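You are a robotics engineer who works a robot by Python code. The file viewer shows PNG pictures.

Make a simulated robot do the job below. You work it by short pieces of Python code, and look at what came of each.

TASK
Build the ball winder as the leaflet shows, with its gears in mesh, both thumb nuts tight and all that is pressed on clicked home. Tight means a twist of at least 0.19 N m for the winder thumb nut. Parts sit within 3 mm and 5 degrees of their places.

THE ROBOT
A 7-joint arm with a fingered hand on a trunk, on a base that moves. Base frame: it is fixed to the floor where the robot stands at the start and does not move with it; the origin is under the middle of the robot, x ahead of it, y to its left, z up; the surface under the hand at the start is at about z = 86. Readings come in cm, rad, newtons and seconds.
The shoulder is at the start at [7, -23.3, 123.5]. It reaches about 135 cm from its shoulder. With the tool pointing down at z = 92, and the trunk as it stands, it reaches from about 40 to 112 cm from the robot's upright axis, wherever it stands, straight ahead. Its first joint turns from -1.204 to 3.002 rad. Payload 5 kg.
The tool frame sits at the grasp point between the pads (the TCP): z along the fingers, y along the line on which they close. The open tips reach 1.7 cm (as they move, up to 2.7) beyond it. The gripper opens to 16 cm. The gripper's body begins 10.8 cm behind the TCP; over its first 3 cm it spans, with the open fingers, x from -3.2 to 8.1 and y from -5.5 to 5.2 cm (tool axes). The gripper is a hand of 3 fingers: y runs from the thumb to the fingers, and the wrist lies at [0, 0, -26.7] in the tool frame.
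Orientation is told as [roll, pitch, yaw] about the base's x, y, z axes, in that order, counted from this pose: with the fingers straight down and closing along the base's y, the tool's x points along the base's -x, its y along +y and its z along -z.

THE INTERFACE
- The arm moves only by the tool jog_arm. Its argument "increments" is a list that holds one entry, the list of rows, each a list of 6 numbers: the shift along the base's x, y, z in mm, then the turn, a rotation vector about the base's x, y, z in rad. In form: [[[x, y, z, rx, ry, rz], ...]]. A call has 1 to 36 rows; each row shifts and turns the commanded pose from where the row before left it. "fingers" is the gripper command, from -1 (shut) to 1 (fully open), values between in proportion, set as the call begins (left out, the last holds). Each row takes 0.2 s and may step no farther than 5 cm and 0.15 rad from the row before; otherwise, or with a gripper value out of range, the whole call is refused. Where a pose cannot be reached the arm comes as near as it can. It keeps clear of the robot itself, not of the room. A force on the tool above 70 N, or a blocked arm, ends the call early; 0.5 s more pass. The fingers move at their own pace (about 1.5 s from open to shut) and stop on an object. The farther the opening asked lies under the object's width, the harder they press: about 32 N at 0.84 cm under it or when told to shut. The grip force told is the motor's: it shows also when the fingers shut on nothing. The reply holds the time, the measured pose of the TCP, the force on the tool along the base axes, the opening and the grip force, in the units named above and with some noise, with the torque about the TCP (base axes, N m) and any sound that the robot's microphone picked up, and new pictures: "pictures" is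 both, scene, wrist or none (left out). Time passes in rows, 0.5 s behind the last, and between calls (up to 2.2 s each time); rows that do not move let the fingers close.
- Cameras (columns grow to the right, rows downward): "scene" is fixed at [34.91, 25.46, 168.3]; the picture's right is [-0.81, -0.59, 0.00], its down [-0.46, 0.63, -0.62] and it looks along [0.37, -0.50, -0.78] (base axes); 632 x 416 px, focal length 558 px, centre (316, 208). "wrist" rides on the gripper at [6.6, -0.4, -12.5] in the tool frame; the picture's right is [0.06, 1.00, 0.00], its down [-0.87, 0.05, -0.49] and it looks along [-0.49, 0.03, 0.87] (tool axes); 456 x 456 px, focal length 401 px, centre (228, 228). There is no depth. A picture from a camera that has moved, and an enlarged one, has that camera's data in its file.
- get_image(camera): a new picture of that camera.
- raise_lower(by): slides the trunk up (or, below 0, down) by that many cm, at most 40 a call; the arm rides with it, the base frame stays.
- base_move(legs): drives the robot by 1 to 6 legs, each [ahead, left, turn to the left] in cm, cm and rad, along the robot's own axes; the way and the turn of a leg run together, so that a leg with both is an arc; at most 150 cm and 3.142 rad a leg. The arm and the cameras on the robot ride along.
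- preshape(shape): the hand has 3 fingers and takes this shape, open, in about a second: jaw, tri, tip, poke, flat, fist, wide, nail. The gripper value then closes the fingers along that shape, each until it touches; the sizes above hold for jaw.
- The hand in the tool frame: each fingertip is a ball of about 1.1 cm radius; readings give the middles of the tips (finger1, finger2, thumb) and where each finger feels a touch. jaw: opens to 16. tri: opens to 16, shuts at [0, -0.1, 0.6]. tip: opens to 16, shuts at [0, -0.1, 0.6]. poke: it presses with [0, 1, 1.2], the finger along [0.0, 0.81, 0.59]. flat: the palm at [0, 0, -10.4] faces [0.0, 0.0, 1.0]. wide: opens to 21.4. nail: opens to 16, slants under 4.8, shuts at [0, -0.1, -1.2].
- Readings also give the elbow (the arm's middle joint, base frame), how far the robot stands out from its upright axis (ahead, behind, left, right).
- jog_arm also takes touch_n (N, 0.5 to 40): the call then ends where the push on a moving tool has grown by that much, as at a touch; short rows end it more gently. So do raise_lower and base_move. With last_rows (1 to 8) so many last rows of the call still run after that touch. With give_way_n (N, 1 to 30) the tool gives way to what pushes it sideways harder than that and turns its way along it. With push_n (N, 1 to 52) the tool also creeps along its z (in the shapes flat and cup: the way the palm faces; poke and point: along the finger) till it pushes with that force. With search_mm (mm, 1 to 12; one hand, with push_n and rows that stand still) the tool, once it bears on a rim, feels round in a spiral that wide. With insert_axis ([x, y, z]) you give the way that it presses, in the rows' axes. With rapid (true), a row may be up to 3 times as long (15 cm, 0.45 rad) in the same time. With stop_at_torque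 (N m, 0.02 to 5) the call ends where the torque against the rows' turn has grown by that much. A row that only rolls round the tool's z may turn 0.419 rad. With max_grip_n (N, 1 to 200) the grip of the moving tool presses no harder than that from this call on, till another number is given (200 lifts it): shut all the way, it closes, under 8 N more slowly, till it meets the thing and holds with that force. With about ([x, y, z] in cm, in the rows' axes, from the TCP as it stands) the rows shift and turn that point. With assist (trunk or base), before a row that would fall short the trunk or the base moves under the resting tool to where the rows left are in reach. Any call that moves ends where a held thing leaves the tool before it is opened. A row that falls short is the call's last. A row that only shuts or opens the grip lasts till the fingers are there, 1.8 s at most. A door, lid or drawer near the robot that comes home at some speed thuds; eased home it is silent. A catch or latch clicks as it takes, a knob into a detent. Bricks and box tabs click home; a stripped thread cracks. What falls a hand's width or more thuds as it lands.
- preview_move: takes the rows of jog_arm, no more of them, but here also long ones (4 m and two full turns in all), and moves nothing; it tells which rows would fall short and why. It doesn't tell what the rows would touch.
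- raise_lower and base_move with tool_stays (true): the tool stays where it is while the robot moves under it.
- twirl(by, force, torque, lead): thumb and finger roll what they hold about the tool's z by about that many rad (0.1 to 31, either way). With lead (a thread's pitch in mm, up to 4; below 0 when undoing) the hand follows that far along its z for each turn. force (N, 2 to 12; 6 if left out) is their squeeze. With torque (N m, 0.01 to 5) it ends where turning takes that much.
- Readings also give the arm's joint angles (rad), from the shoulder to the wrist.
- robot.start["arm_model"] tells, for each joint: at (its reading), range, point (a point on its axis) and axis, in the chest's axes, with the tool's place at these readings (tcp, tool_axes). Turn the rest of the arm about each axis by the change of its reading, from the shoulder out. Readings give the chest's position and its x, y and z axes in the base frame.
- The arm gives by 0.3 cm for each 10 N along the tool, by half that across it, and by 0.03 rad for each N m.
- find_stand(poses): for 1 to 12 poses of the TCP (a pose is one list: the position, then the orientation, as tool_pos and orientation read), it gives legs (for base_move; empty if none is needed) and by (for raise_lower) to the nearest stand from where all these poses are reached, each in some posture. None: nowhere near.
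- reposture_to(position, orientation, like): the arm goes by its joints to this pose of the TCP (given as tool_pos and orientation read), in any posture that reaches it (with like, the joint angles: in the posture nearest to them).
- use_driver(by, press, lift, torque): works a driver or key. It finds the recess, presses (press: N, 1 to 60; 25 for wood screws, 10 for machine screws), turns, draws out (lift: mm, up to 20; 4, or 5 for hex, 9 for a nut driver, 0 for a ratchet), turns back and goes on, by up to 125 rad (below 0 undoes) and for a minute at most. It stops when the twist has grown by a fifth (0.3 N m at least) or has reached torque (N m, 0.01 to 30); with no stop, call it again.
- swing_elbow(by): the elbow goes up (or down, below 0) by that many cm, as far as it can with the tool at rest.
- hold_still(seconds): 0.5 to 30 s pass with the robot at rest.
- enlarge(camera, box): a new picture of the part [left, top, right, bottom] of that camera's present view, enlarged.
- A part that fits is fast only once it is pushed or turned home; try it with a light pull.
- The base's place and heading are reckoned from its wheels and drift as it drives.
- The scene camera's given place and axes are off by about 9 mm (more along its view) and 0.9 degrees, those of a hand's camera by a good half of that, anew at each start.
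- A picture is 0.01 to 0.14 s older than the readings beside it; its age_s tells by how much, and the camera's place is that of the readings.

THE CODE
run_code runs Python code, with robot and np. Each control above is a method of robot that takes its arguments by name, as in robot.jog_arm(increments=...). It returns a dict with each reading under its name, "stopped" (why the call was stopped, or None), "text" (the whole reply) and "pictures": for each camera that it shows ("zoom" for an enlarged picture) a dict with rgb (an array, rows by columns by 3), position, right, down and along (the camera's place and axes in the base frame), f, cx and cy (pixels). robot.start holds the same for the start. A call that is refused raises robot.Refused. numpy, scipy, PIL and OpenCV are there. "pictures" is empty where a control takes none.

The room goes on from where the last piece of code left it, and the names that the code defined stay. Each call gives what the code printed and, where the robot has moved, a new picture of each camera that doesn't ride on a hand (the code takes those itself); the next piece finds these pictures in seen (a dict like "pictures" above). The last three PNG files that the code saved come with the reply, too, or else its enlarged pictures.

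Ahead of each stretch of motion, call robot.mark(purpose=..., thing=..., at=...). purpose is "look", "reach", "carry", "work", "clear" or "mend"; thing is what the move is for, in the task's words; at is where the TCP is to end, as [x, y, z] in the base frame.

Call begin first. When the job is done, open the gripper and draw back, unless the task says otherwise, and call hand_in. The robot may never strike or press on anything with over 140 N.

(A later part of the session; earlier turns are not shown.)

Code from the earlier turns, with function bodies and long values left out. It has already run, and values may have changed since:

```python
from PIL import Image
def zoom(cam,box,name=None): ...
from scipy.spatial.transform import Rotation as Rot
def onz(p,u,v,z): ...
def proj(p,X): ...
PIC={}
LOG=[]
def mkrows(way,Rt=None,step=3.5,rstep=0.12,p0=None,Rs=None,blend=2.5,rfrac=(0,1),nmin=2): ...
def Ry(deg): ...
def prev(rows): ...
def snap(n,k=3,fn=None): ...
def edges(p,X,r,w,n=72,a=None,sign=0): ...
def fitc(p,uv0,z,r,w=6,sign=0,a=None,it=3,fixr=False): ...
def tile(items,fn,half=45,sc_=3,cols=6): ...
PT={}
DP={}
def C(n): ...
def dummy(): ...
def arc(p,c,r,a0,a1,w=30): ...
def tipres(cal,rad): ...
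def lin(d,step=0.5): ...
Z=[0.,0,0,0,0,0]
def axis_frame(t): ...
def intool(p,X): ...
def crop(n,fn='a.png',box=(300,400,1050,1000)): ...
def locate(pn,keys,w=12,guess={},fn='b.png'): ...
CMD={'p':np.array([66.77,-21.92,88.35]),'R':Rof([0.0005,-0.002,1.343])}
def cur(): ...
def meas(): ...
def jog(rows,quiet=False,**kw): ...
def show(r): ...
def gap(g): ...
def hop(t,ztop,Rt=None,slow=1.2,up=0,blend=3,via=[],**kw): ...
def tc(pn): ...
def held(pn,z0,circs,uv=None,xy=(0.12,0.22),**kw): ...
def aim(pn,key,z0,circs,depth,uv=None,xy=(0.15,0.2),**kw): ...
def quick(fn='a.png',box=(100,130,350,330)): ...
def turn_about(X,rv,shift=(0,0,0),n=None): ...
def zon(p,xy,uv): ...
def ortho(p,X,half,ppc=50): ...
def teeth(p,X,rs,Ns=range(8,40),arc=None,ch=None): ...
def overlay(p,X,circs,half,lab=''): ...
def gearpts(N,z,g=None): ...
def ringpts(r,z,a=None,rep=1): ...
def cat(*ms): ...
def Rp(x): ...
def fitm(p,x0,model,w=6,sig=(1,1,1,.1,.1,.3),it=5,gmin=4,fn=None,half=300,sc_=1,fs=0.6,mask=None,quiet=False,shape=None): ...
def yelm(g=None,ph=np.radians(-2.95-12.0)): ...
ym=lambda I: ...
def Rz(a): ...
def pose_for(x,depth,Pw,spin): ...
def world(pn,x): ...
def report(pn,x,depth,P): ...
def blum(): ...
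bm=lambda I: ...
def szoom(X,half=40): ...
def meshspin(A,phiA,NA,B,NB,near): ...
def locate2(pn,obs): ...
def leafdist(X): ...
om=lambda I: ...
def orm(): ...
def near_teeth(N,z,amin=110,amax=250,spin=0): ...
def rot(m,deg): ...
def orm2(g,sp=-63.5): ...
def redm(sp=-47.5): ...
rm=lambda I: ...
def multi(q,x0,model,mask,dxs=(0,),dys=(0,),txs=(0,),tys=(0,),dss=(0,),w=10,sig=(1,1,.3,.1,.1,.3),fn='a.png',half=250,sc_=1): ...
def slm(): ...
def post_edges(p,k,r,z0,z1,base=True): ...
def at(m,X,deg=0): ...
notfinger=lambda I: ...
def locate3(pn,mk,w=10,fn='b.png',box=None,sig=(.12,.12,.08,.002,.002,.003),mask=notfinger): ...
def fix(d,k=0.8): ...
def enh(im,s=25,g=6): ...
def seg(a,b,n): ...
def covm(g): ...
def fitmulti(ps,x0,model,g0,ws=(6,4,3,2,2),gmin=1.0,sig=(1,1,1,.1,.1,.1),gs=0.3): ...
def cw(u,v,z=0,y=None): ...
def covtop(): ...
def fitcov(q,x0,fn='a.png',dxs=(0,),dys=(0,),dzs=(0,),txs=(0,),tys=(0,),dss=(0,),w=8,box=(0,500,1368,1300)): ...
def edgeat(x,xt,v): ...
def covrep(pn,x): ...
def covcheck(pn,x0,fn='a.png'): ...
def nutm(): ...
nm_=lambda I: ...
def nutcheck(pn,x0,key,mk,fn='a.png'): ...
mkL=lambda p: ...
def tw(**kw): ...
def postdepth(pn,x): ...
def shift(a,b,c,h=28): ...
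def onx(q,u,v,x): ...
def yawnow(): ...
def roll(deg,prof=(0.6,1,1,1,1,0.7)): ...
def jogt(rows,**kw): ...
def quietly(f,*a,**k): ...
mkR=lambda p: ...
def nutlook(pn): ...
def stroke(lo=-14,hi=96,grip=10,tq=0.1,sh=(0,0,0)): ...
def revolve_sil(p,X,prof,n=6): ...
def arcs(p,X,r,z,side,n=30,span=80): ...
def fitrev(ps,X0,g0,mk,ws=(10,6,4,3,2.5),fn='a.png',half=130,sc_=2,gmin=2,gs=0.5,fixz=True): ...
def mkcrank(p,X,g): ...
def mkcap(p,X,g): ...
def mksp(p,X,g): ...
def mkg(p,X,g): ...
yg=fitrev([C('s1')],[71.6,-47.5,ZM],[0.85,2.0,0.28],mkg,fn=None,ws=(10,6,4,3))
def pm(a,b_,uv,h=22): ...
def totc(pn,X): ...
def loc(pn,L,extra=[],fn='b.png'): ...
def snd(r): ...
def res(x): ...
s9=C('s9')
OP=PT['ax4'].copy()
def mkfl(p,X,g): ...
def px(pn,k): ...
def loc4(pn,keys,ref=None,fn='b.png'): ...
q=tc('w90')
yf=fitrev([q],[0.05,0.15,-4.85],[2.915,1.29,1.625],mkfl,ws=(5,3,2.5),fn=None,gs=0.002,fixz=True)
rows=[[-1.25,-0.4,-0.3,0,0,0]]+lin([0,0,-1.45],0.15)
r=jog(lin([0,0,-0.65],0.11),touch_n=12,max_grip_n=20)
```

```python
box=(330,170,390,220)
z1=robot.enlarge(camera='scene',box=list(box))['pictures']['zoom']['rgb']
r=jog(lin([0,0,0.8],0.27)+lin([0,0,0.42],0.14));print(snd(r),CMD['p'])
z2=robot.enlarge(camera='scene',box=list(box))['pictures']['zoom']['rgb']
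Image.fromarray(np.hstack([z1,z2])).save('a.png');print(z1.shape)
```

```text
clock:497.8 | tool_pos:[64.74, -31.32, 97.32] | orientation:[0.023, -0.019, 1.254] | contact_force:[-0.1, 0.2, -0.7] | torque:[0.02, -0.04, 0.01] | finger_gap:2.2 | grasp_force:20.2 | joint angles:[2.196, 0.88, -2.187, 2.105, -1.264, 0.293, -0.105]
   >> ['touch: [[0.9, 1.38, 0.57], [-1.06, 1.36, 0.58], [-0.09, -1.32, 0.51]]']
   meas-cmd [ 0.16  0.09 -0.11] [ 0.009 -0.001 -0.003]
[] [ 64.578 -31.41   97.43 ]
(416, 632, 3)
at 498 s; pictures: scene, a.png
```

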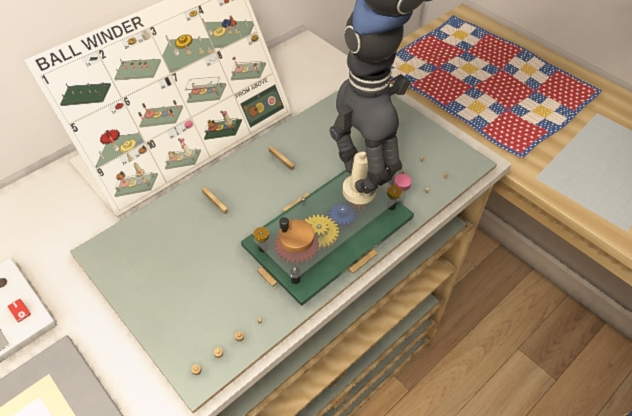

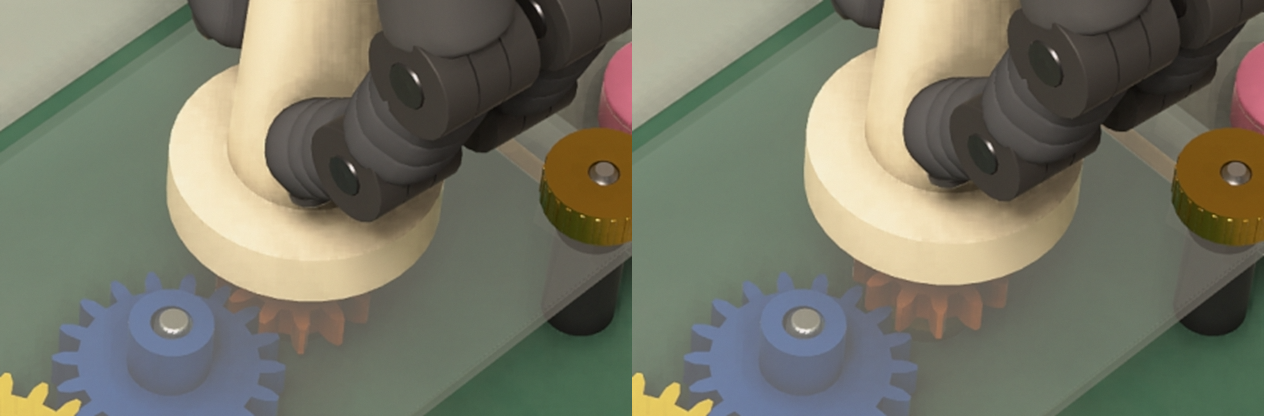

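```python
r=jog(lin([0,0,-0.52],0.18));print(snd(r))
robot.mark(purpose='clear',thing='spindle',at=[64.6,-31.4,104.5])
r=jog([Z,Z],fingers=gap(4.4));print(snd(r))
z2=robot.enlarge(camera='scene',box=list(box))['pictures']['zoom']['rgb']
Image.fromarray(z2).save('b.png')
loc4('w86',['pBR','pFR'],fn=None)
its=[]
for n in PIC:
    try:p=C(n)
    except Exception: continue
    X=yg[:3]+[0,0,8.9]
    if (X-p['position'])@p['along']<1: continue
    uv=proj(p,X);H,W=p['rgb'].shape[:2]
    if 40<uv[0]<W-40 and 40<uv[1]<H-40: its.append((n,np.linalg.norm(X-p['position'])/p['f'],p,uv))
print([(n,round(s,4)) for n,s,_,_ in its])
tile([(p,uv,[uv[None]],n) for n,s,p,uv in sorted(its,key=lambda i:i[1])[:18]],'a.png',half=110,sc_=1,cols=6)
```

```text
clock:498.7 | tool_pos:[64.84, -31.21, 96.9] | orientation:[0.023, -0.019, 1.254] | contact_force:[0.4, -0.4, -0.2] | torque:[0.01, -0.01, 0.03] | finger_gap:2.2 | grasp_force:20.1 | joint angles:[2.187, 0.878, -2.187, 2.105, -1.26, 0.286, -0.103]
   >> ['touch: [[0.94, 1.38, 0.59], [-0.99, 1.47, 0.61], [-0.15, -1.26, 0.54]]']
   meas-cmd [ 0.26  0.2  -0.01] [ 0.009 -0.001 -0.003]
[]
clock:500.0 | tool_pos:[64.83, -31.2, 96.89] | orientation:[0.024, -0.019, 1.254] | contact_force:[1.1, 0.6, 0.2] | torque:[0.01, 0.02, -0.05] | finger_gap:4.34 | grasp_force:0.0 | joint angles:[2.187, 0.878, -2.187, 2.105, -1.26, 0.286, -0.103]
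   >> ['mean force: [-0.04, -0.13, 0.48]']
   meas-cmd [ 0.25  0.21 -0.02] [ 0.009 -0.    -0.002]
[]
pBR 0.19 0.31 [ 757.252 1224.663] [0.024 0.052 0.   ]
pFR 0.2 0.22 [1116.825 1256.397] [-0.012  0.104  0.   ]
locate w86 [-0.001 -0.001  0.    -0.004  0.    -0.031] {'pBR': [0.4, 0.3], 'pFR': [-0.4, -0.4]}
[('s0', np.float64(0.0484)), ('s1', np.float64(0.0484)), ('s2', np.float64(0.0484)), ('w16', np.float64(0.005)), ('w17', np.float64(0.0045)), ('w18', np.float64(0.0056)), ('s3', np.float64(0.0484)), ('w41', np.float64(0.014)), ('s4', np.float64(0.0484)), ('s5', np.float64(0.0484)), ('s6', np.float64(0.0484)), ('s7', np.float64(0.0484)), ('s8', np.float64(0.0484)), ('w86', np.float64(0.0189)), ('s9', np.float64(0.0484))]
at 500 s; pictures: scene, b.png, a.png
```

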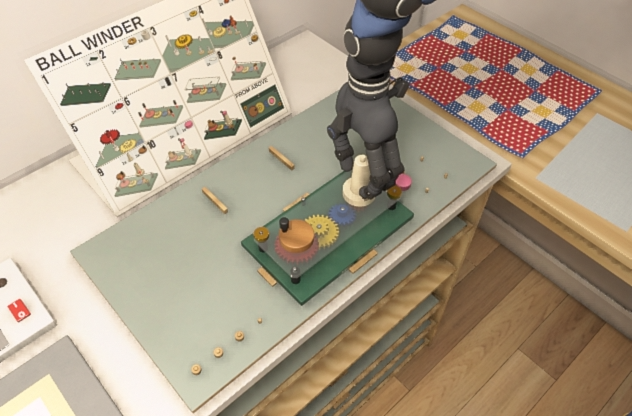

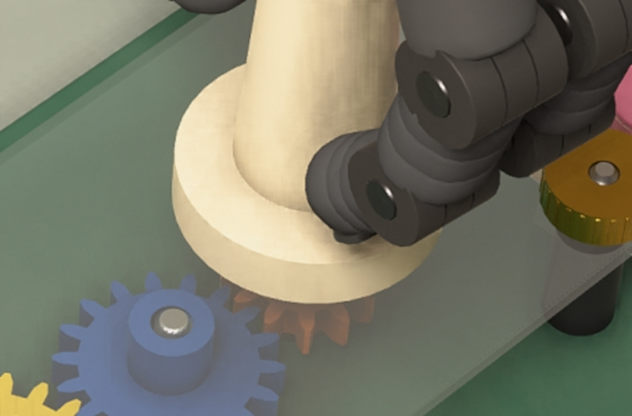

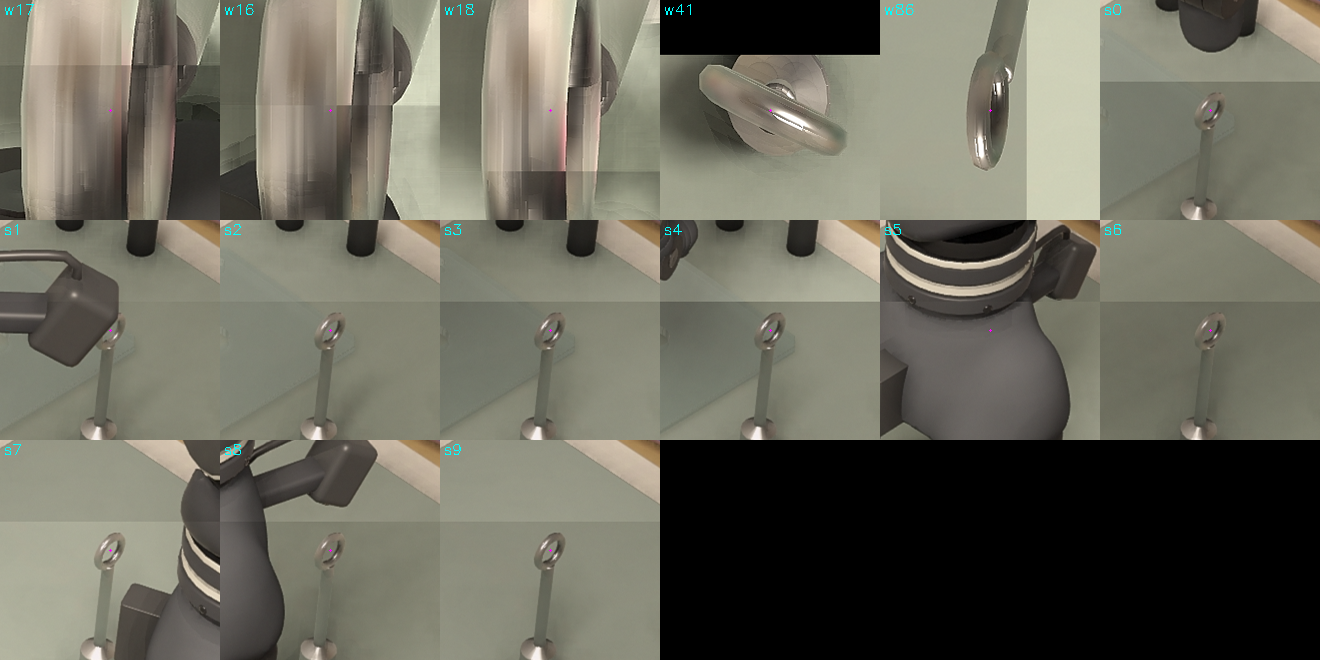

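```python
def torus(p,Xc,R,r,th,n=36,inner=True):
    a=np.linspace(0,2*np.pi,n,endpoint=False)+0.01;e=np.array([np.cos(th),np.sin(th),0]);k=np.array([0,0,1.])
    c=R*(np.cos(a)[:,None]*e+np.sin(a)[:,None]*k);t_=-np.sin(a)[:,None]*e+np.cos(a)[:,None]*k
    v=Xc+c-p['position'];v/=np.linalg.norm(v,axis=1)[:,None];nn=np.cross(t_,v);nn/=np.linalg.norm(nn,axis=1)[:,None]
    s=np.sign(((nn*c).sum(1)).mean());nn*=s
    if inner: return np.vstack([c+r*nn,c-r*nn]),np.vstack([t_,t_])
    return c+r*nn,t_
def mkring(p,X,g):
    P,T=torus(p,X+[0,0,g[2]],g[0],g[1],g[3],inner=p['f']/np.linalg.norm(X-p['position'])<25);return P+[0,0,g[2]],T
yr=fitrev([C('s9'),C('w86'),C('w41')],yg[:3],[0.8,0.2,8.9,np.radians(77)],mkring,ws=(8,5,3,2.5),fn=None,gs=0.3)
print(np.degrees(yr[6]))
tile([(p,proj(p,yr[:3]+[0,0,yr[5]]),[proj(p,mkring(p,yr[:3],yr[3:])[0]+yr[:3])],'') for p in [C('s9'),C('w86'),C('w41')]],'a.png',half=80,sc_=3,cols=3)
uv=proj(s9,yg[:3])
L=C('s9');Image.fromarray(L['rgb'][80:860,90:1200]).save('b.png')
```

```text
[ 71.48  -47.139  87.18 ] [0.786 0.183 8.819 1.345] inl 103 / 135
77.04489984747435
at 500 s; pictures: a.png, b.png
```

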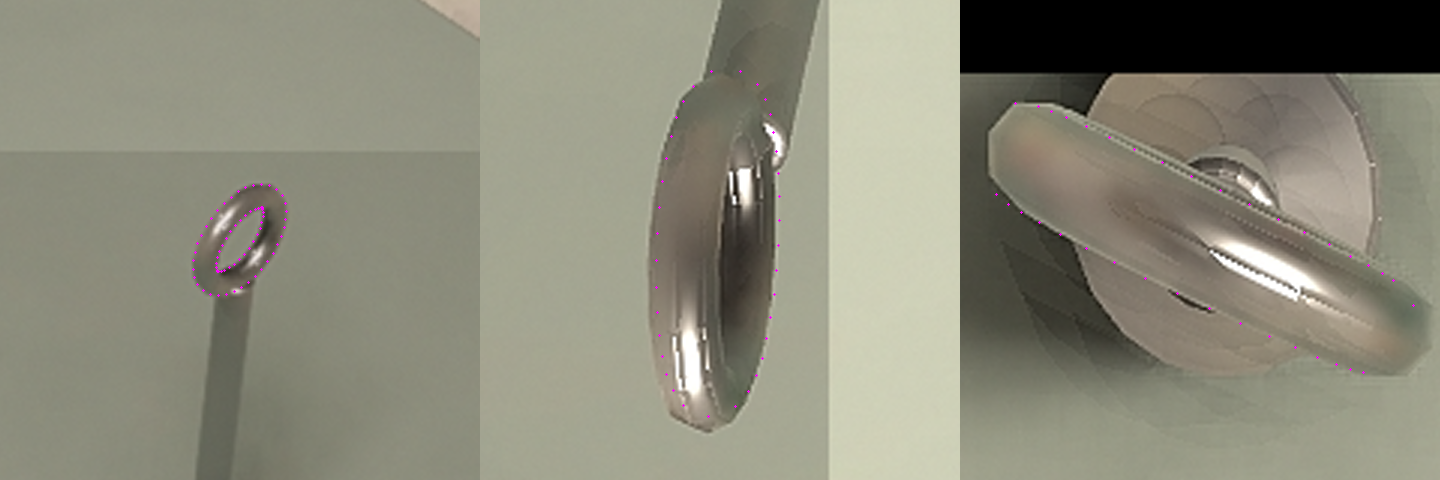

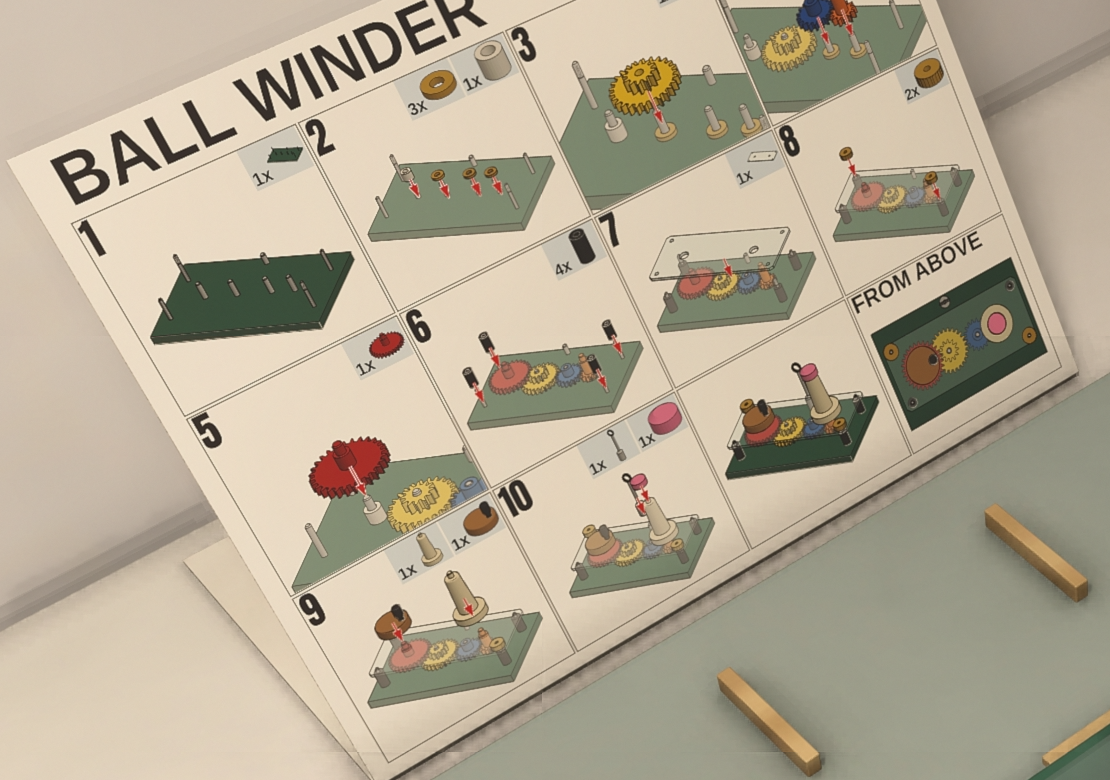

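```python
last=None
for r_ in LOG:
    if 'finger_gap' in r_ and r_['finger_gap']<1.6:
        key=(round(r_['finger_gap'],1),r_.get('shape'))
        if key!=last: print(r_['clock'],r_.get('shape'),r_['finger_gap'],r_['grasp_force'],r_['fingertips'],r_.get('touch'))
        last=key
print(robot.start['text'][:3000] if 'text' in robot.start else list(robot.start));dummy()
```

```text
[1.56, 1.33, -1.15], [-1.5, 1.41, -1.23], [-0.01, -1.82, -1.38]] [[0.79, 0.96, -1.12], [-0.82, 0.89, -1.21], [0.07, -0.84, -1.16]]
44.8 nail 0.62 6.6 [[1.48, 1.28, -1.04], [-1.52, 1.18, -1.28], [0.0, -1.58, -1.42]] [[0.77, 0.6, -0.97], [-0.94, 0.62, -1.0], [0.26, -0.7, -0.27]]
46.3 nail 0.34 7.4 [[1.55, 1.06, -1.12], [-1.54, 1.11, -1.29], [-0.03, -1.46, -1.3]] [[0.85, 0.52, -0.99], [-0.89, 0.49, -1.0], [0.29, -0.8, -0.22]]
58.7 tip 0.37 8.2 [[1.51, 0.84, 0.47], [-1.46, 1.1, 0.51], [0.01, -1.53, 0.54]] [[0.77, 0.58, 0.46], [-0.84, 0.56, 0.58], [-0.03, -0.93, 0.86]]
59.5 tip 0.31 7.7 [[1.51, 0.84, 0.47], [-1.46, 1.1, 0.51], [0.01, -1.53, 0.54]] [[0.68, 0.64, 0.63], [-0.78, 0.59, 0.65], [-0.19, -0.5, 0.49]]
87.8 nail 0.57 9.3 [[1.51, 1.11, -1.15], [-1.5, 1.15, -1.24], [0.01, -1.62, -1.42]] [[0.73, 0.76, -1.2], [-0.7, 0.68, -1.24], [-0.16, -0.71, -1.26]]
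88.5 nail 0.34 5.9 [[1.53, 1.04, -1.13], [-1.51, 1.18, -1.07], [0.01, -1.62, -1.42]] [[0.72, 0.73, -1.27], [-0.74, 0.69, -1.11], [-0.13, -0.65, -1.23]]
94.0 nail 0.38 8.5 [[1.53, 1.04, -1.13], [-1.54, 0.96, -1.19], [0.05, -1.52, -1.46]] [[0.74, 0.67, -1.26], [-0.79, 0.45, -0.93], [-0.08, -0.76, -1.33]]
97.4 nail 0.35 9.3 [[1.53, 1.04, -1.13], [-1.54, 0.96, -1.19], [0.05, -1.52, -1.46]] [[0.68, 0.61, -1.16], [-0.79, 0.63, -1.13], [-0.12, -0.72, -1.2]]
98.0 nail 1.37 0.1 [[1.55, 1.79, -1.17], [-1.54, 1.82, -1.21], [-0.03, -2.04, -1.34]] [None, None, [0.12, -1.81, -0.1]]
107.1 tip 0.48 8.0 [[1.49, 1.01, 0.51], [-1.47, 1.09, 0.59], [0.04, -1.36, 0.4]] [[0.69, 0.56, 0.57], [-0.82, 0.71, 0.55], [0.0, -0.39, 0.41]]
123.8 nail 0.33 5.9 [[1.56, 1.06, -1.19], [-1.53, 1.02, -1.23], [0.01, -1.5, -1.33]] [[0.7, 0.64, -1.26], [-0.75, 0.62, -1.17], [-0.07, -0.57, -1.29]]
127.6 nail 0.17 6.7 [[1.45, 0.95, -1.19], [-1.48, 0.91, -1.16], [-0.04, -1.39, -1.4]] [[0.69, 0.74, -1.2], [-0.7, 0.56, -1.18], [-0.13, -0.47, -1.3]]
130.8 nail 1.31 0.1 [[1.52, 1.83, -1.13], [-1.58, 1.76, -1.16], [0.06, -1.94, -1.32]] None
136.7 nail 0.14 8.5 [[1.5, 0.83, -1.24], [-1.52, 1.1, -1.14], [0.01, -1.34, -1.41]] [[0.6, 0.58, -1.25], [-0.8, 0.59, -1.15], [-0.2, -0.36, -1.27]]
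153.8 nail 0.0 5.5 [[1.51, 0.83, -1.19], [-1.5, 1.05, -1.06], [-0.01, -1.37, -1.33]] [[0.62, 0.73, -1.18], [-0.84, 0.52, -1.23], [-0.13, -0.42, -1.33]]
168.1 nail 0.1 7.9 [[1.45, 0.85, -1.31], [-1.53, 1.12, -1.26], [0.0, -1.34, -1.47]] [[0.57, 0.68, -1.2], [-0.8, 0.64, -1.19], [-0.21, -0.47, -1.36]]
172.2 nail 0.01 8.4 [[1.52, 0.81, -1.12], [-1.43, 1.0, -1.23], [-0.01, -1.31, -1.25]] [[0.54, 0.53, -1.17], [-0.87, 0.55, -1.17], [-0.13, -0.41, -1.36]]
183.8 nail 0.27 5.7 [[1.45, 0.9, -1.15], [-1.45, 1.13, -1.15], [0.0, -1.46, -1.39]] [[0.61, 0.73, -1.14], [-0.93, 0.57, -1.24], [-0.16, -0.43, -1.29]]
188.0 nail 0.1 8.0 [[1.46, 0.83, -1.29], [-1.54, 1.0, -1.21], [0.03, -1.33, -1.26]] [[0.55, 0.6, -1.32], [-0.81, 0.58, -1.19], [-0.12, -0.39, -1.34]]
222.0 nail 1.14 8.4 [[1.43, 1.37, -1.22], [-1.45, 1.44, -1.09], [0.02, -2.02, -1.43]] [[0.86, 0.77, -1.19], [-1.03, 1.09, -0.88], [0.01, -1.0, -1.25]]
259.7 nail 0.92 9.7 [[1.5, 1.29, -1.21], [-1.45, 1.28, -1.08], [-0.01, -2.07, -1.27]] [[1.0, 0.69, -1.14], [-0.93, 0.79, -1.13], [-0.15, -1.08, -1.32]]
265.0 nail 1.16 10.6 [[1.47, 1.32, -1.26], [-1.5, 1.38, -1.13], [0.0, -2.11, -1.26]] [[0.98, 0.88, -1.16], [-0.87, 0.93, -1.22], [-0.03, -1.3, -1.28]]
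270.4 nail 0.88 9.8 [[1.48, 1.28, -1.13], [-1.51, 1.37, -1.09], [0.03, -2.07, -1.4]] [[0.98, 0.74, -1.13], [-1.01, 0.85, -1.08], [-0.01, -1.09, -1.25]]
275.7 nail 1.13 9.9 [[1.56, 1.44, -1.19], [-1.59, 1.37, -1.22], [0.01, -2.09, -1.21]] [[1.04, 0.77, -1.16], [-0.87, 0.82, -1.23], [-0.24, -1.04, -1.17]]
281.4 nail 1.23 9.8 [[1.6, 1.34, -1.19], [-1.55, 1.46, -1.18], [-0.01, -2.12, -1.21]] [[0.89, 0.84, -1.23], [-0.93, 0.96, -1.28], [0.06, -1.23, -1.24]]
287.1 nail 0.93 10.2 [[1.52, 1.32, -1.2], [-1.47, 1.29, -1.09], [-0.02, -2.08, -1.25]] [[0.9, 0.69, -1.2], [-1.02, 0.68, -1.09], [-0.03, -1.24, -1.26]]
292.3 nail 1.0 10.2 [[1.54, 1.31, -1.13], [-1.5, 1.38, -1.19], [-0.04, -2.08, -1.26]] [[1.02, 0.68, -1.2], [-0.94, 0.72, -1.19], [-0.19, -1.12, -1.22]]
297.8 nail 1.06 10.1 [[1.52, 1.26, -1.19], [-1.51, 1.52, -1.11], [0.06, -2.13, -1.29]] [[0.74, 0.82, -1.22], [-1.15, 0.79, -1.13], [0.04, -1.15, -1.24]]
303.6 nail 0.92 9.6 [[1.51, 1.44, -1.1], [-1.49, 1.41, -1.16], [-0.01, -2.06, -1.3]] [[0.99, 0.81, -1.06], [-0.89, 0.76, -1.21], [-0.05, -1.13, -1.21]]
309.1 nail 1.2 9.7 [[1.49, 1.47, -1.2], [-1.44, 1.48, -1.17], [-0.07, -1.98, -1.43]] [[1.04, 0.79, -1.22], [-0.72, 0.92, -1.21], [-0.24, -1.1, -1.21]]
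314.9 nail 1.14 10.2 [[1.53, 1.51, -1.24], [-1.47, 1.42, -1.19], [0.02, -2.04, -1.31]] [[0.78, 0.8, -1.02], [-1.02, 0.69, -1.16], [0.17, -1.07, -1.23]]
325.3 nail 0.96 10.2 [[1.47, 1.21, -1.24], [-1.55, 1.45, -1.12], [0.01, -1.95, -1.35]] [[0.93, 0.71, -1.11], [-0.97, 0.82, -1.1], [0.17, -1.08, -1.18]]
335.0 nail 0.88 27.7 [[1.5, 0.95, -1.16], [-1.51, 1.35, -1.18], [-0.04, -1.85, -1.38]] [[1.03, 0.58, -1.05], [-0.95, 0.83, -1.09], [-0.04, -1.13, -1.15]]
344.9 nail 1.27 8.3 [[1.51, 1.4, -1.28], [-1.48, 1.49, -1.2], [0.04, -1.97, -1.38]] [[0.9, 0.83, -1.27], [-1.05, 1.09, -1.03], [0.05, -1.08, -1.29]]
349.9 nail 1.17 8.8 [[1.41, 1.3, -1.26], [-1.48, 1.49, -1.2], [0.0, -2.14, -1.31]] [[0.91, 0.62, -1.31], [-0.9, 0.93, -1.2], [0.0, -1.15, -1.31]]
352.6 nail 1.09 7.8 [[1.48, 1.45, -1.2], [-1.52, 1.36, -1.13], [0.03, -2.0, -1.32]] [[0.96, 0.73, -1.14], [-0.89, 0.83, -1.16], [-0.04, -1.12, -1.34]]
360.2 nail 1.22 10.3 [[1.5, 1.5, -1.27], [-1.47, 1.36, -1.29], [0.0, -2.01, -1.32]] [[1.03, 0.83, -1.26], [-0.9, 0.82, -1.31], [-0.06, -1.1, -1.29]]
365.5 nail 1.28 10.1 [[1.48, 1.51, -1.19], [-1.45, 1.37, -1.24], [0.01, -2.14, -1.22]] [[0.94, 0.84, -1.14], [-0.75, 0.99, -1.22], [-0.01, -1.24, -1.28]]
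370.6 nail 1.17 10.2 [[1.46, 1.35, -1.21], [-1.41, 1.43, -1.2], [0.01, -2.01, -1.3]] [[0.8, 0.89, -1.15], [-1.0, 0.8, -1.2], [0.06, -1.01, -1.28]]
380.9 nail 1.1 10.0 [[1.51, 1.32, -1.21], [-1.52, 1.36, -1.14], [-0.02, -2.13, -1.28]] [[1.09, 0.81, -1.27], [-0.98, 0.91, -1.26], [-0.06, -1.1, -1.3]]
386.2 nail 1.37 9.6 [[1.53, 1.47, -1.26], [-1.47, 1.52, -1.36], [0.04, -2.07, -1.3]] [[0.91, 0.85, -1.18], [-0.8, 1.08, -1.25], [-0.09, -1.2, -1.25]]
392.1 nail 0.99 9.9 [[1.39, 1.4, -1.2], [-1.49, 1.44, -1.09], [0.01, -2.1, -1.39]] [[0.96, 0.8, -1.2], [-0.96, 0.68, -1.11], [0.02, -1.14, -1.29]]
397.3 nail 1.05 6.9 [[1.54, 1.29, -1.16], [-1.43, 1.42, -1.17], [-0.01, -2.07, -1.36]] [[1.04, 0.67, -1.31], [-0.9, 0.81, -1.21], [-0.13, -1.1, -1.3]]
402.2 nail 1.03 9.8 [[1.52, 1.38, -1.21], [-1.54, 1.59, -1.18], [-0.03, -1.94, -1.29]] [[0.79, 0.97, -1.29], [-0.9, 1.0, -1.2], [-0.19, -1.22, -1.27]]
408.7 nail 0.52 7.3 [[1.5, 1.04, -1.25], [-1.54, 1.09, -1.06], [0.05, -1.91, -1.29]] [[1.08, 0.68, -1.24], [-1.1, 0.59, -1.1], [0.15, -1.18, -1.21]]
413.9 nail 1.03 9.7 [[1.51, 1.33, -1.22], [-1.54, 1.31, -1.2], [0.01, -2.08, -1.34]] [[1.03, 0.77, -1.25], [-0.97, 0.75, -1.13], [-0.12, -1.14, -1.22]]
424.1 nail 0.84 9.8 [[1.46, 1.18, -1.15], [-1.51, 1.25, -1.23], [0.02, -1.92, -1.27]] [[1.02, 0.63, -1.23], [-1.01, 0.68, -1.3], [0.05, -1.19, -1.34]]
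429.5 nail 0.04 9.4 [[1.48, 0.49, -1.37], [-1.56, 0.7, -1.15], [0.03, -1.74, -1.34]] [[1.12, 0.45, -1.33], [-1.1, 0.48, -1.22], [-0.18, -1.07, -1.33]]
441.9 nail 0.83 27.9 [[1.43, 0.91, -1.28], [-1.5, 1.57, -1.35], [0.0, -1.84, -1.43]] [[0.94, 0.58, -1.29], [-0.94, 1.06, -1.3], [-0.02, -1.09, -1.29]]
clock: 0.0
tool_pos: [65.07, -24.21, 114.2]
orientation: [0.002, 0.001, -0.002]
contact_force: [0.0, 0.3, -0.6]
torque: [-0.01, -0.02, 0.01]
finger_gap: 15.99
grasp_force: 0.1
shape: jaw
fingertips: [[1.57, 9.01, 0.62], [-1.55, 9.0, 0.73], [0.01, -9.19, 0.54]]
joint angles: [2.313, 0.757, -1.97, 2.04, -1.461, 0.522, 1.206]
elbow: [39.73, -59.27, 151.7]
trunk travel left (down, up): [-62.5, 31.5]
robot x, y, heading: [-0.16, -0.33, 0.001]
stands out: [71.3, 28.0, 28.0, 69.2]
chest position: [0.55, -0.6, 123.56]
chest axes: [[1.0, 0.0, -0.0038], [0.0, 1.0, 0.0041], [0.0038, -0.0041, 1.0]]
at 500 s; pictures: d.png
```

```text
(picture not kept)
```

```python
tg=yr[:3]+[0.10,0.07,0]-Rz(np.radians(77))@[0.03,-0.08,0]-[0.15,0.07,0];print(tg)
robot.mark(purpose='reach',thing='yarn guide',at=[float(tg[0]),float(tg[1]),96.6])
p0=CMD['p'].copy()
rows=lin([0,0,1.2],1.2)+mkrows([[p0[0],p0[1],106.0],[tg[0],tg[1],104.0],[tg[0],tg[1],99.6]],Ry(77.2),p0=p0+[0,0,1.2],blend=2.8,step=3.5,rfrac=(0.3,0.85));print(len(rows));prev(rows)
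print((p0+np.cumsum(np.array(rows)[:,:3],0)/10).round(1))
r=jog(rows);print(snd(r))
snap('w91',3,'a.png')
```

```text
[ 71.345 -47.15   87.18 ]
11
every row is in reach
fingertips at the last pose, as now bent (base frame): [[68.1, -47.7, 98.8], [68.8, -44.8, 99.0], [74.9, -47.8, 99.0]]
[[ 64.6 -31.4  98.1]
 [ 64.6 -31.4  99.1]
 [ 64.6 -31.4 101.4]
 [ 64.7 -31.8 104.9]
 [ 66.  -34.7 105.6]
 [ 67.4 -37.9 105.2]
 [ 68.7 -41.  104.8]
 [ 70.1 -44.2 104.4]
 [ 71.3 -46.9 102.9]
 [ 71.3 -47.2 100.6]
 [ 71.3 -47.2  99.6]]
clock:502.5 | tool_pos:[71.56, -47.18, 99.75] | orientation:[0.012, -0.009, 1.345] | contact_force:[0.8, -0.3, 0.3] | torque:[0.01, 0.02, 0.02] | finger_gap:4.34 | grasp_force:0.1 | joint angles:[2.295, 0.96, -2.344, 1.834, -1.325, 0.346, -0.585]
   meas-cmd [ 0.22 -0.03  0.15] [ 0.011  0.01  -0.002]
[]
at 503 s; pictures: scene, a.png
```

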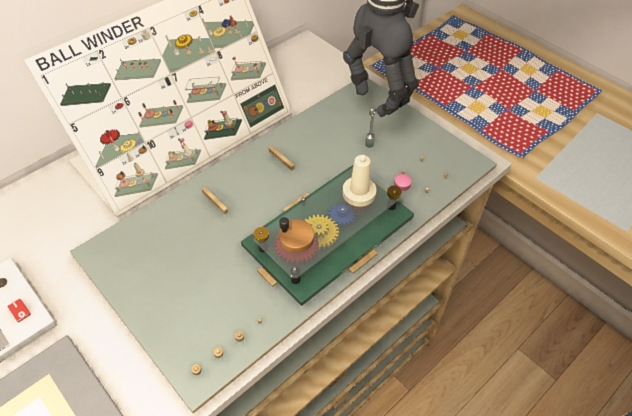

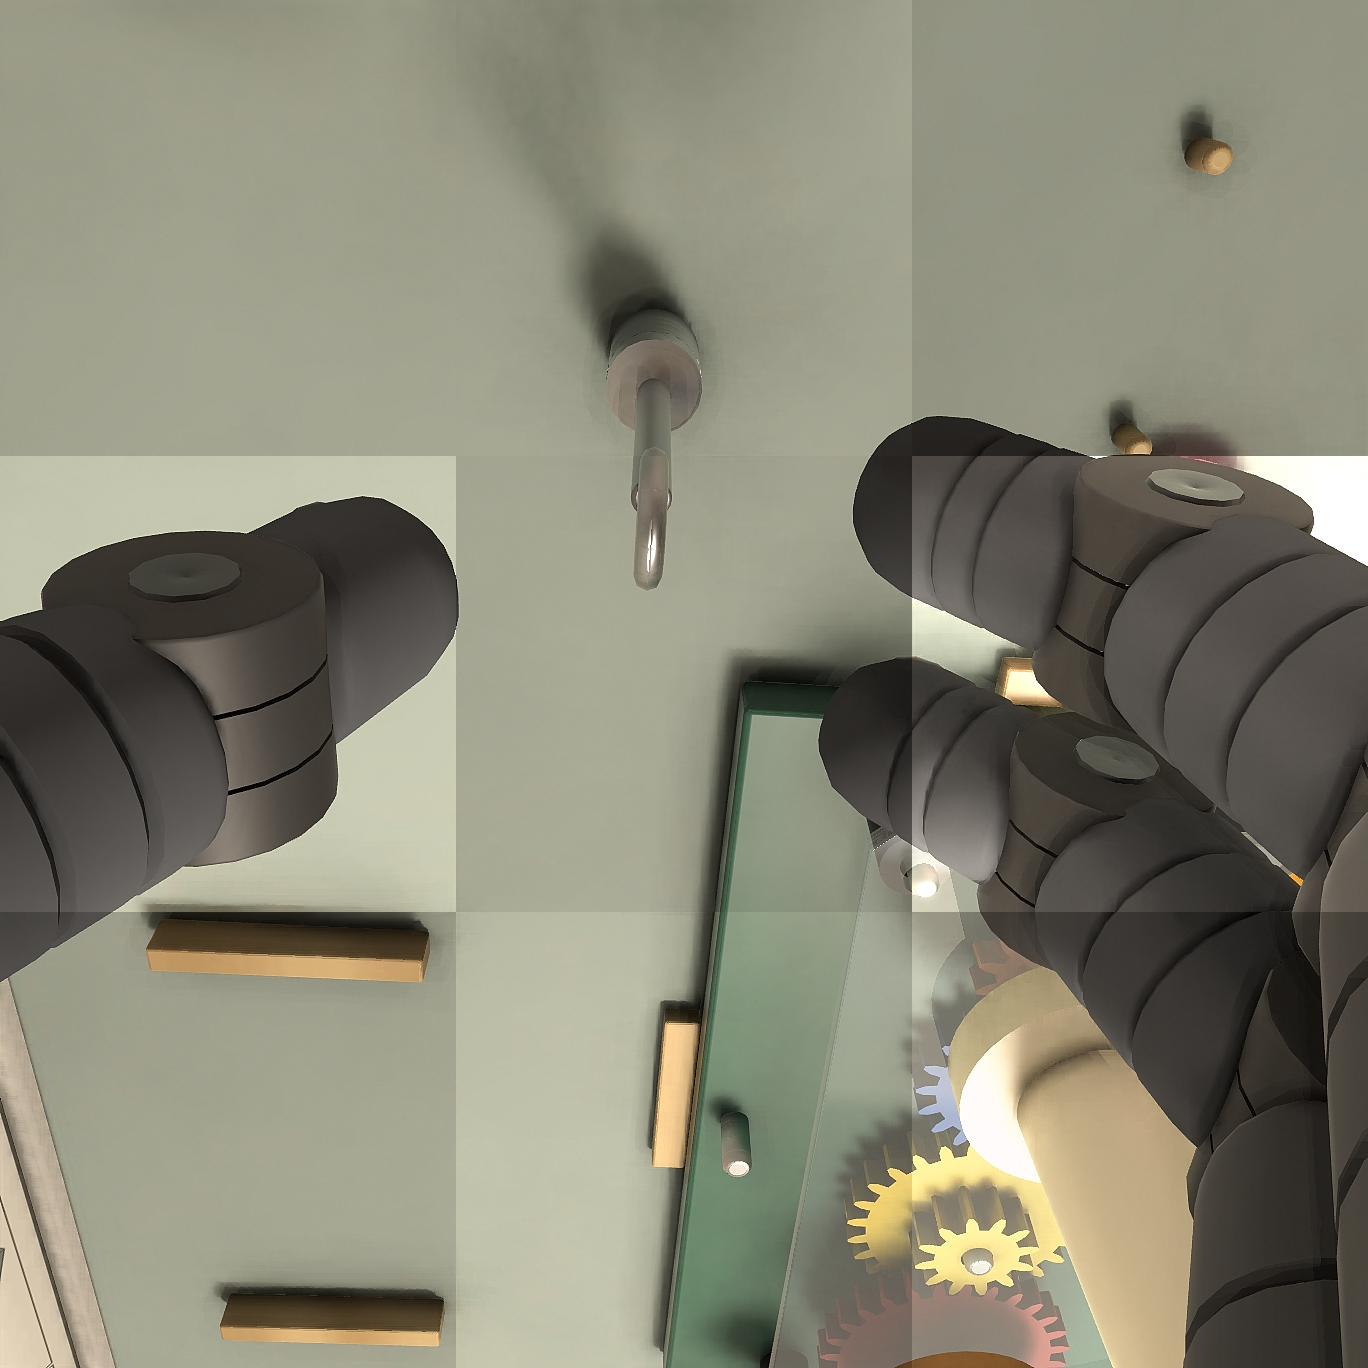

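```python
p=loc('w91',[('gpin',(737,1168),0.26,-1),('ax2',(980,1266),0.26,-1),('pBR',(925,886),0.2,-1)],fn=None)
for uv in [(846,962),(800,1222),(777,1352)]:
    X=onz(p,*uv,91.9);print('cover edge',X,(X-PT['gpin'])[:2]@np.array([-0.975,0.223]))
def mkring2(p,X,g):
    P,T=torus(p,X+[0,0,g[2]],g[0],g[1],g[3],inner=False);return P+[0,0,g[2]],T
def mkfull(p,X,g): return cat(mkring2(p,X,[0.8,0.19,g[0],g[1]]),arcs(p,X,0.9,0,'near',14),arcs(p,X,0.9,2.42,'near',14),arcs(p,X,0.9,2.42,'far',14),revolve_sil(p,X,[((0.29,3.2),(0.29,7.5))],8))
y2=fitrev([p],yr[:3],[8.82,yr[6]],mkfull,ws=(12,8,5,3),fn=None,gs=0.1)
q=tc('w91');print('ring tc',totc('w91',y2[:3]+[0,0,y2[3]]),'foot tc',totc('w91',y2[:3]),np.degrees(y2[4]))
tile([(p,proj(p,y2[:3]+[0,0,5]),[proj(p,mkfull(p,y2[:3],y2[3:])[0]+y2[:3])],'')],'a.png',half=170,sc_=2)
```

```text
gpin 0.28 0.28 [ 739.033 1168.332] [0.06  0.086 0.   ]
ax2 0.28 0.34 [ 980.507 1267.193] [0.1   0.051 0.   ]
pBR 0.21 0.26 [926.236 889.154] [0.079 0.045 0.   ]
locate w91 [-0.     0.001  0.    -0.065 -0.042 -0.001] {'gpin': [-0.9, -0.6], 'ax2': [0.8, 0.2], 'pBR': [0.3, 0.1]}
cover edge [ 69.267 -34.462  91.9  ] 1.4335262793738277
cover edge [ 71.199 -25.744  91.9  ] 1.4935181244548061
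cover edge [ 72.43 -20.19  91.9 ] 1.5317358400369019
[ 71.468 -47.093  87.18 ] [8.815 1.322] inl 78 / 93
ring tc [ 0.092 -0.06  -3.805] foot tc [ -0.001  -0.17  -12.619] 75.72912460194216
at 503 s; pictures: a.png
```

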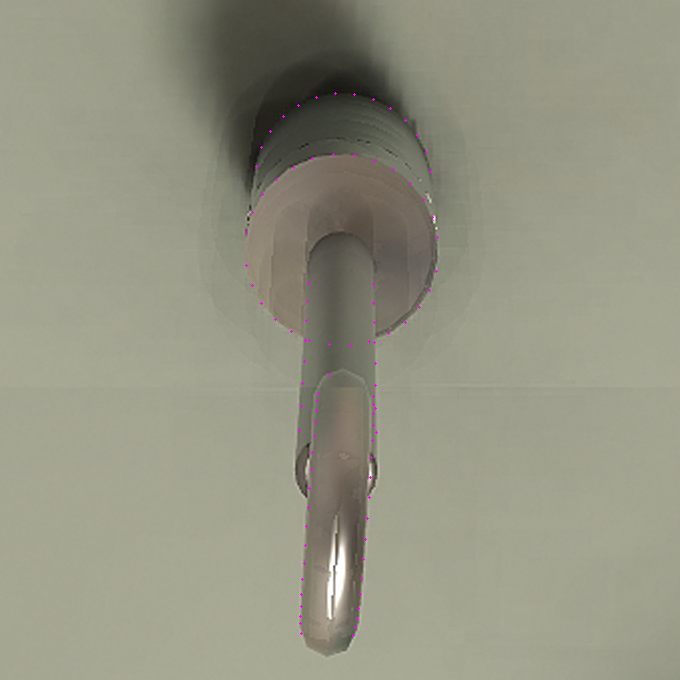

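```python
p0=CMD['p'].copy()
Rt=Rot.from_rotvec([-0.010,-0.007,0]).as_matrix()@Ry(77.2)
rows=mkrows([p0+[0,0.08,-3.07]],Rt,step=0.9)
r=jog(rows,fingers=gap(1.6))
snap('w92',3,'a.png');q=tc('w92')
DP['w92']=DP['w91'].copy();p=C('w92')
y2=fitrev([p],y2[:3],y2[3:],mkfull,ws=(12,8,5,3),fn=None,gs=0.1)
print('ring tc',totc('w92',y2[:3]+[0,0,y2[3]]),'foot tc',totc('w92',y2[:3]),np.degrees(y2[4]),r['fingertips'])
tile([(p,proj(p,y2[:3]+[0,0,5]),[proj(p,mkfull(p,y2[:3],y2[3:])[0]+y2[:3])],'')],'a.png',half=250,sc_=2)
```

```text
clock:504.0 | tool_pos:[71.43, -46.88, 96.54] | orientation:[0.001, 0.0, 1.343] | contact_force:[-0.1, 0.7, 0.2] | torque:[0.03, -0.03, -0.02] | finger_gap:1.57 | grasp_force:0.0 | joint angles:[2.25, 0.969, -2.342, 1.852, -1.292, 0.291, -0.564]
   meas-cmd [0.09 0.19 0.01] [ 0.01   0.008 -0.004]
[ 71.445 -47.     87.18 ] [8.868 1.322] inl 67 / 92
ring tc [ 0.019 -0.129 -0.505] foot tc [ 0.007 -0.135 -9.372] 75.74504615392257 [[1.53, 1.76, 0.57], [-1.53, 1.75, 0.6], [0.02, -2.04, 0.5]]
at 504 s; pictures: scene, a.png
```

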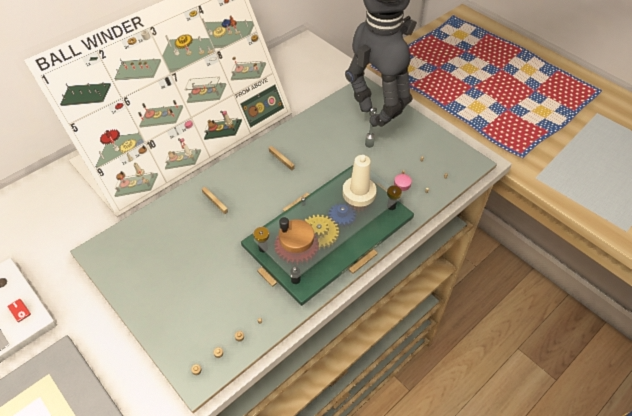

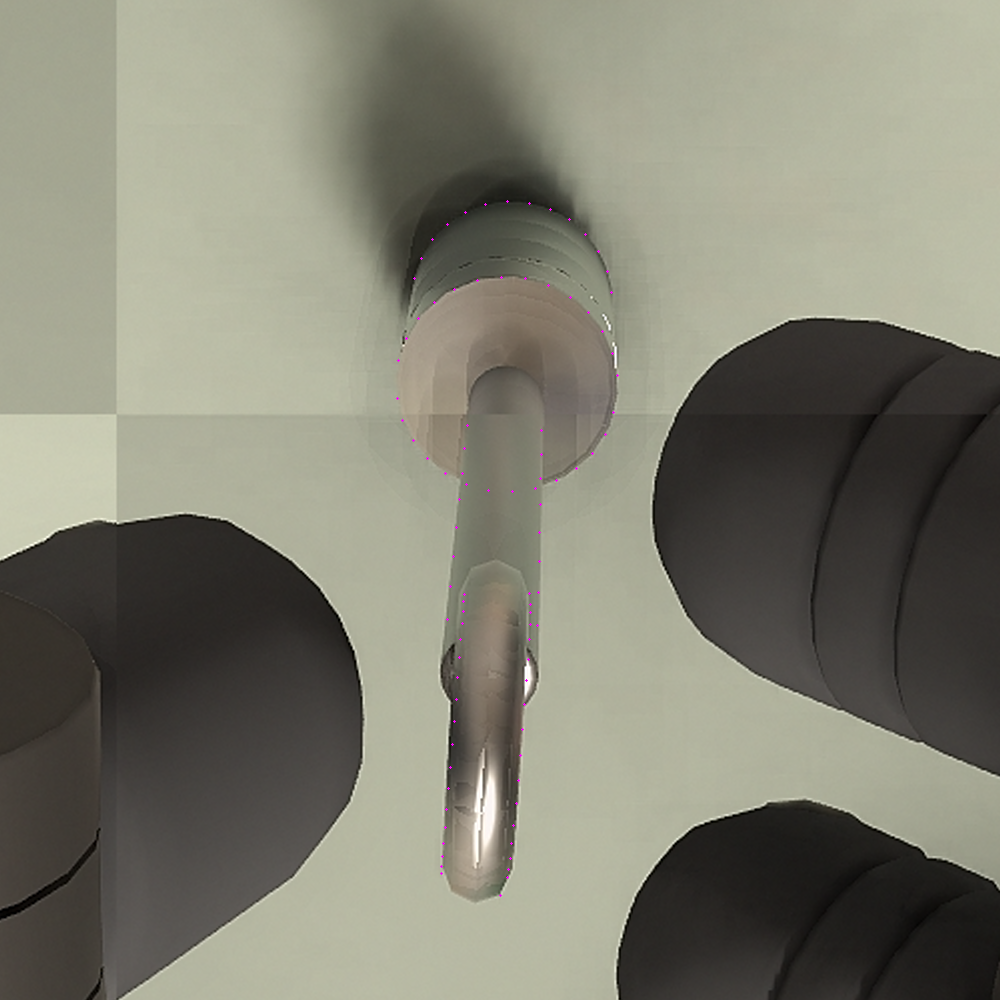

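```python
r=jog([Z]*7,fingers=-1,max_grip_n=7);print(r['fingertips'],snd(r))
snap('w93',3);crop('w93','a.png',(350,250,1050,900))
zoom('scene',(340,85,410,155),'b.png')
```

```text
clock:506.0 | tool_pos:[71.44, -46.88, 96.55] | orientation:[0.001, 0.0, 1.343] | contact_force:[-0.7, -0.2, 0.2] | torque:[0.02, 0.04, 0.03] | finger_gap:0.0 | grasp_force:6.8 | joint angles:[2.25, 0.969, -2.342, 1.852, -1.292, 0.293, -0.564]
   >> ['mean force: [-0.22, -0.06, 0.05]', 'touch: [[0.93, 0.25, 0.75], [-0.99, 0.23, 0.6], [0.03, -0.11, 0.31]]']
   meas-cmd [0.1  0.19 0.02] [ 0.01   0.008 -0.004]
[[1.5, 0.79, 0.63], [-1.46, 0.85, 0.58], [0.0, -1.01, 0.47]] []
at 506 s; pictures: scene, a.png, b.png
```

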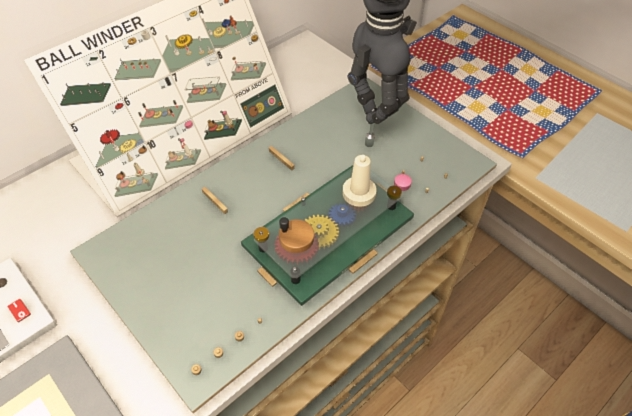

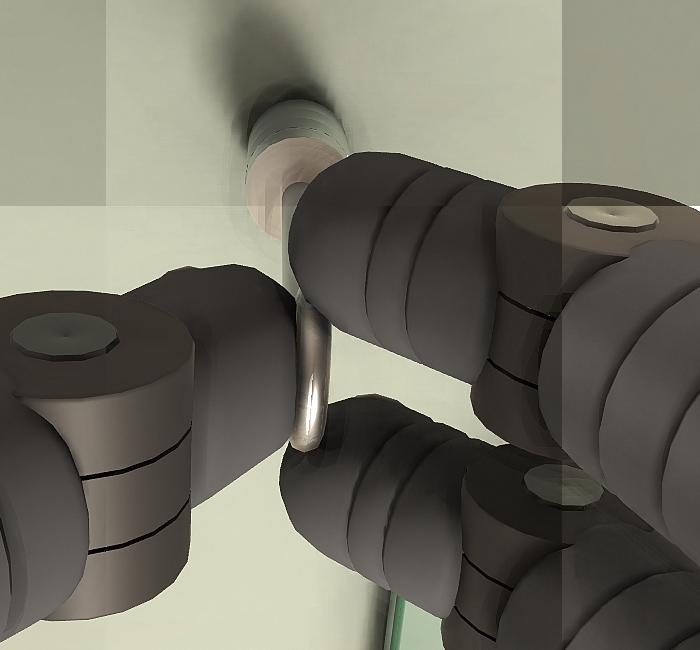

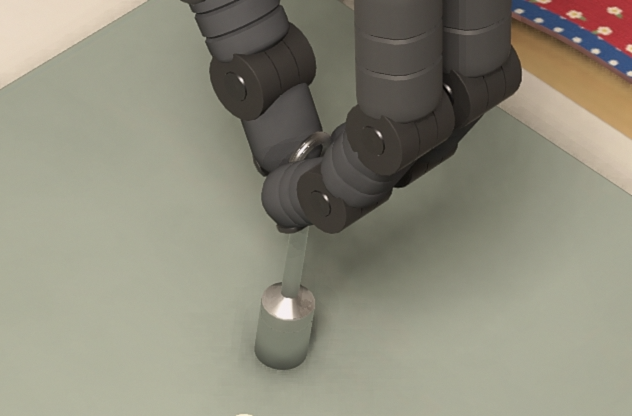

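```python
robot.mark(purpose='carry',thing='yarn guide',at=[72.7,-25.9,98.0])
r=jog([Z]+lin([0,0,1.0],0.5),max_grip_n=13);print(r['fingertips'],snd(r))
snap('w94',3);crop('w94','a.png',(350,250,1050,900))
zoom('scene',(340,85,410,155),'b.png')
def mkfoot(p,X,g): return cat(arcs(p,X,0.9,0,'near',20),arcs(p,X,0.9,2.42,'near',20),revolve_sil(p,X,[((0.9,0.1),(0.9,2.3))],5))
for n in ['w92','w93','w94']:
    q=tc(n)
    for y0 in (-0.13,-0.35): yf=fitrev([q],[0.0,y0,-9.37],[0],mkfoot,ws=(8,5,3,2.5),fn=None)
```

```text
clock:507.1 | tool_pos:[71.49, -46.91, 97.36] | orientation:[-0.001, 0.0, 1.343] | contact_force:[-1.1, -0.4, -1.2] | torque:[0.01, 0.05, 0.02] | finger_gap:0.0 | grasp_force:12.9 | joint angles:[2.26, 0.969, -2.337, 1.852, -1.304, 0.3, -0.565]
   >> ['touch: [[0.92, 0.15, 0.65], [-0.91, 0.21, 0.51], [-0.12, -0.14, 0.32]]']
   meas-cmd [ 0.15  0.16 -0.17] [ 0.01   0.006 -0.004]
[[1.48, 0.69, 0.69], [-1.52, 0.72, 0.6], [0.02, -0.94, 0.4]] []
[ 0.011 -0.129 -9.37 ] [0.] inl 48 / 51
[ 0.011 -0.13  -9.37 ] [0.] inl 49 / 52
[ 0.011 -0.219 -9.37 ] [0.] inl 27 / 40
[ 0.013 -0.225 -9.37 ] [0.] inl 27 / 39
[ 0.009 -0.253 -9.37 ] [0.] inl 31 / 40
[ 0.009 -0.251 -9.37 ] [0.] inl 28 / 41
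at 507 s; pictures: scene, a.png, b.png
```

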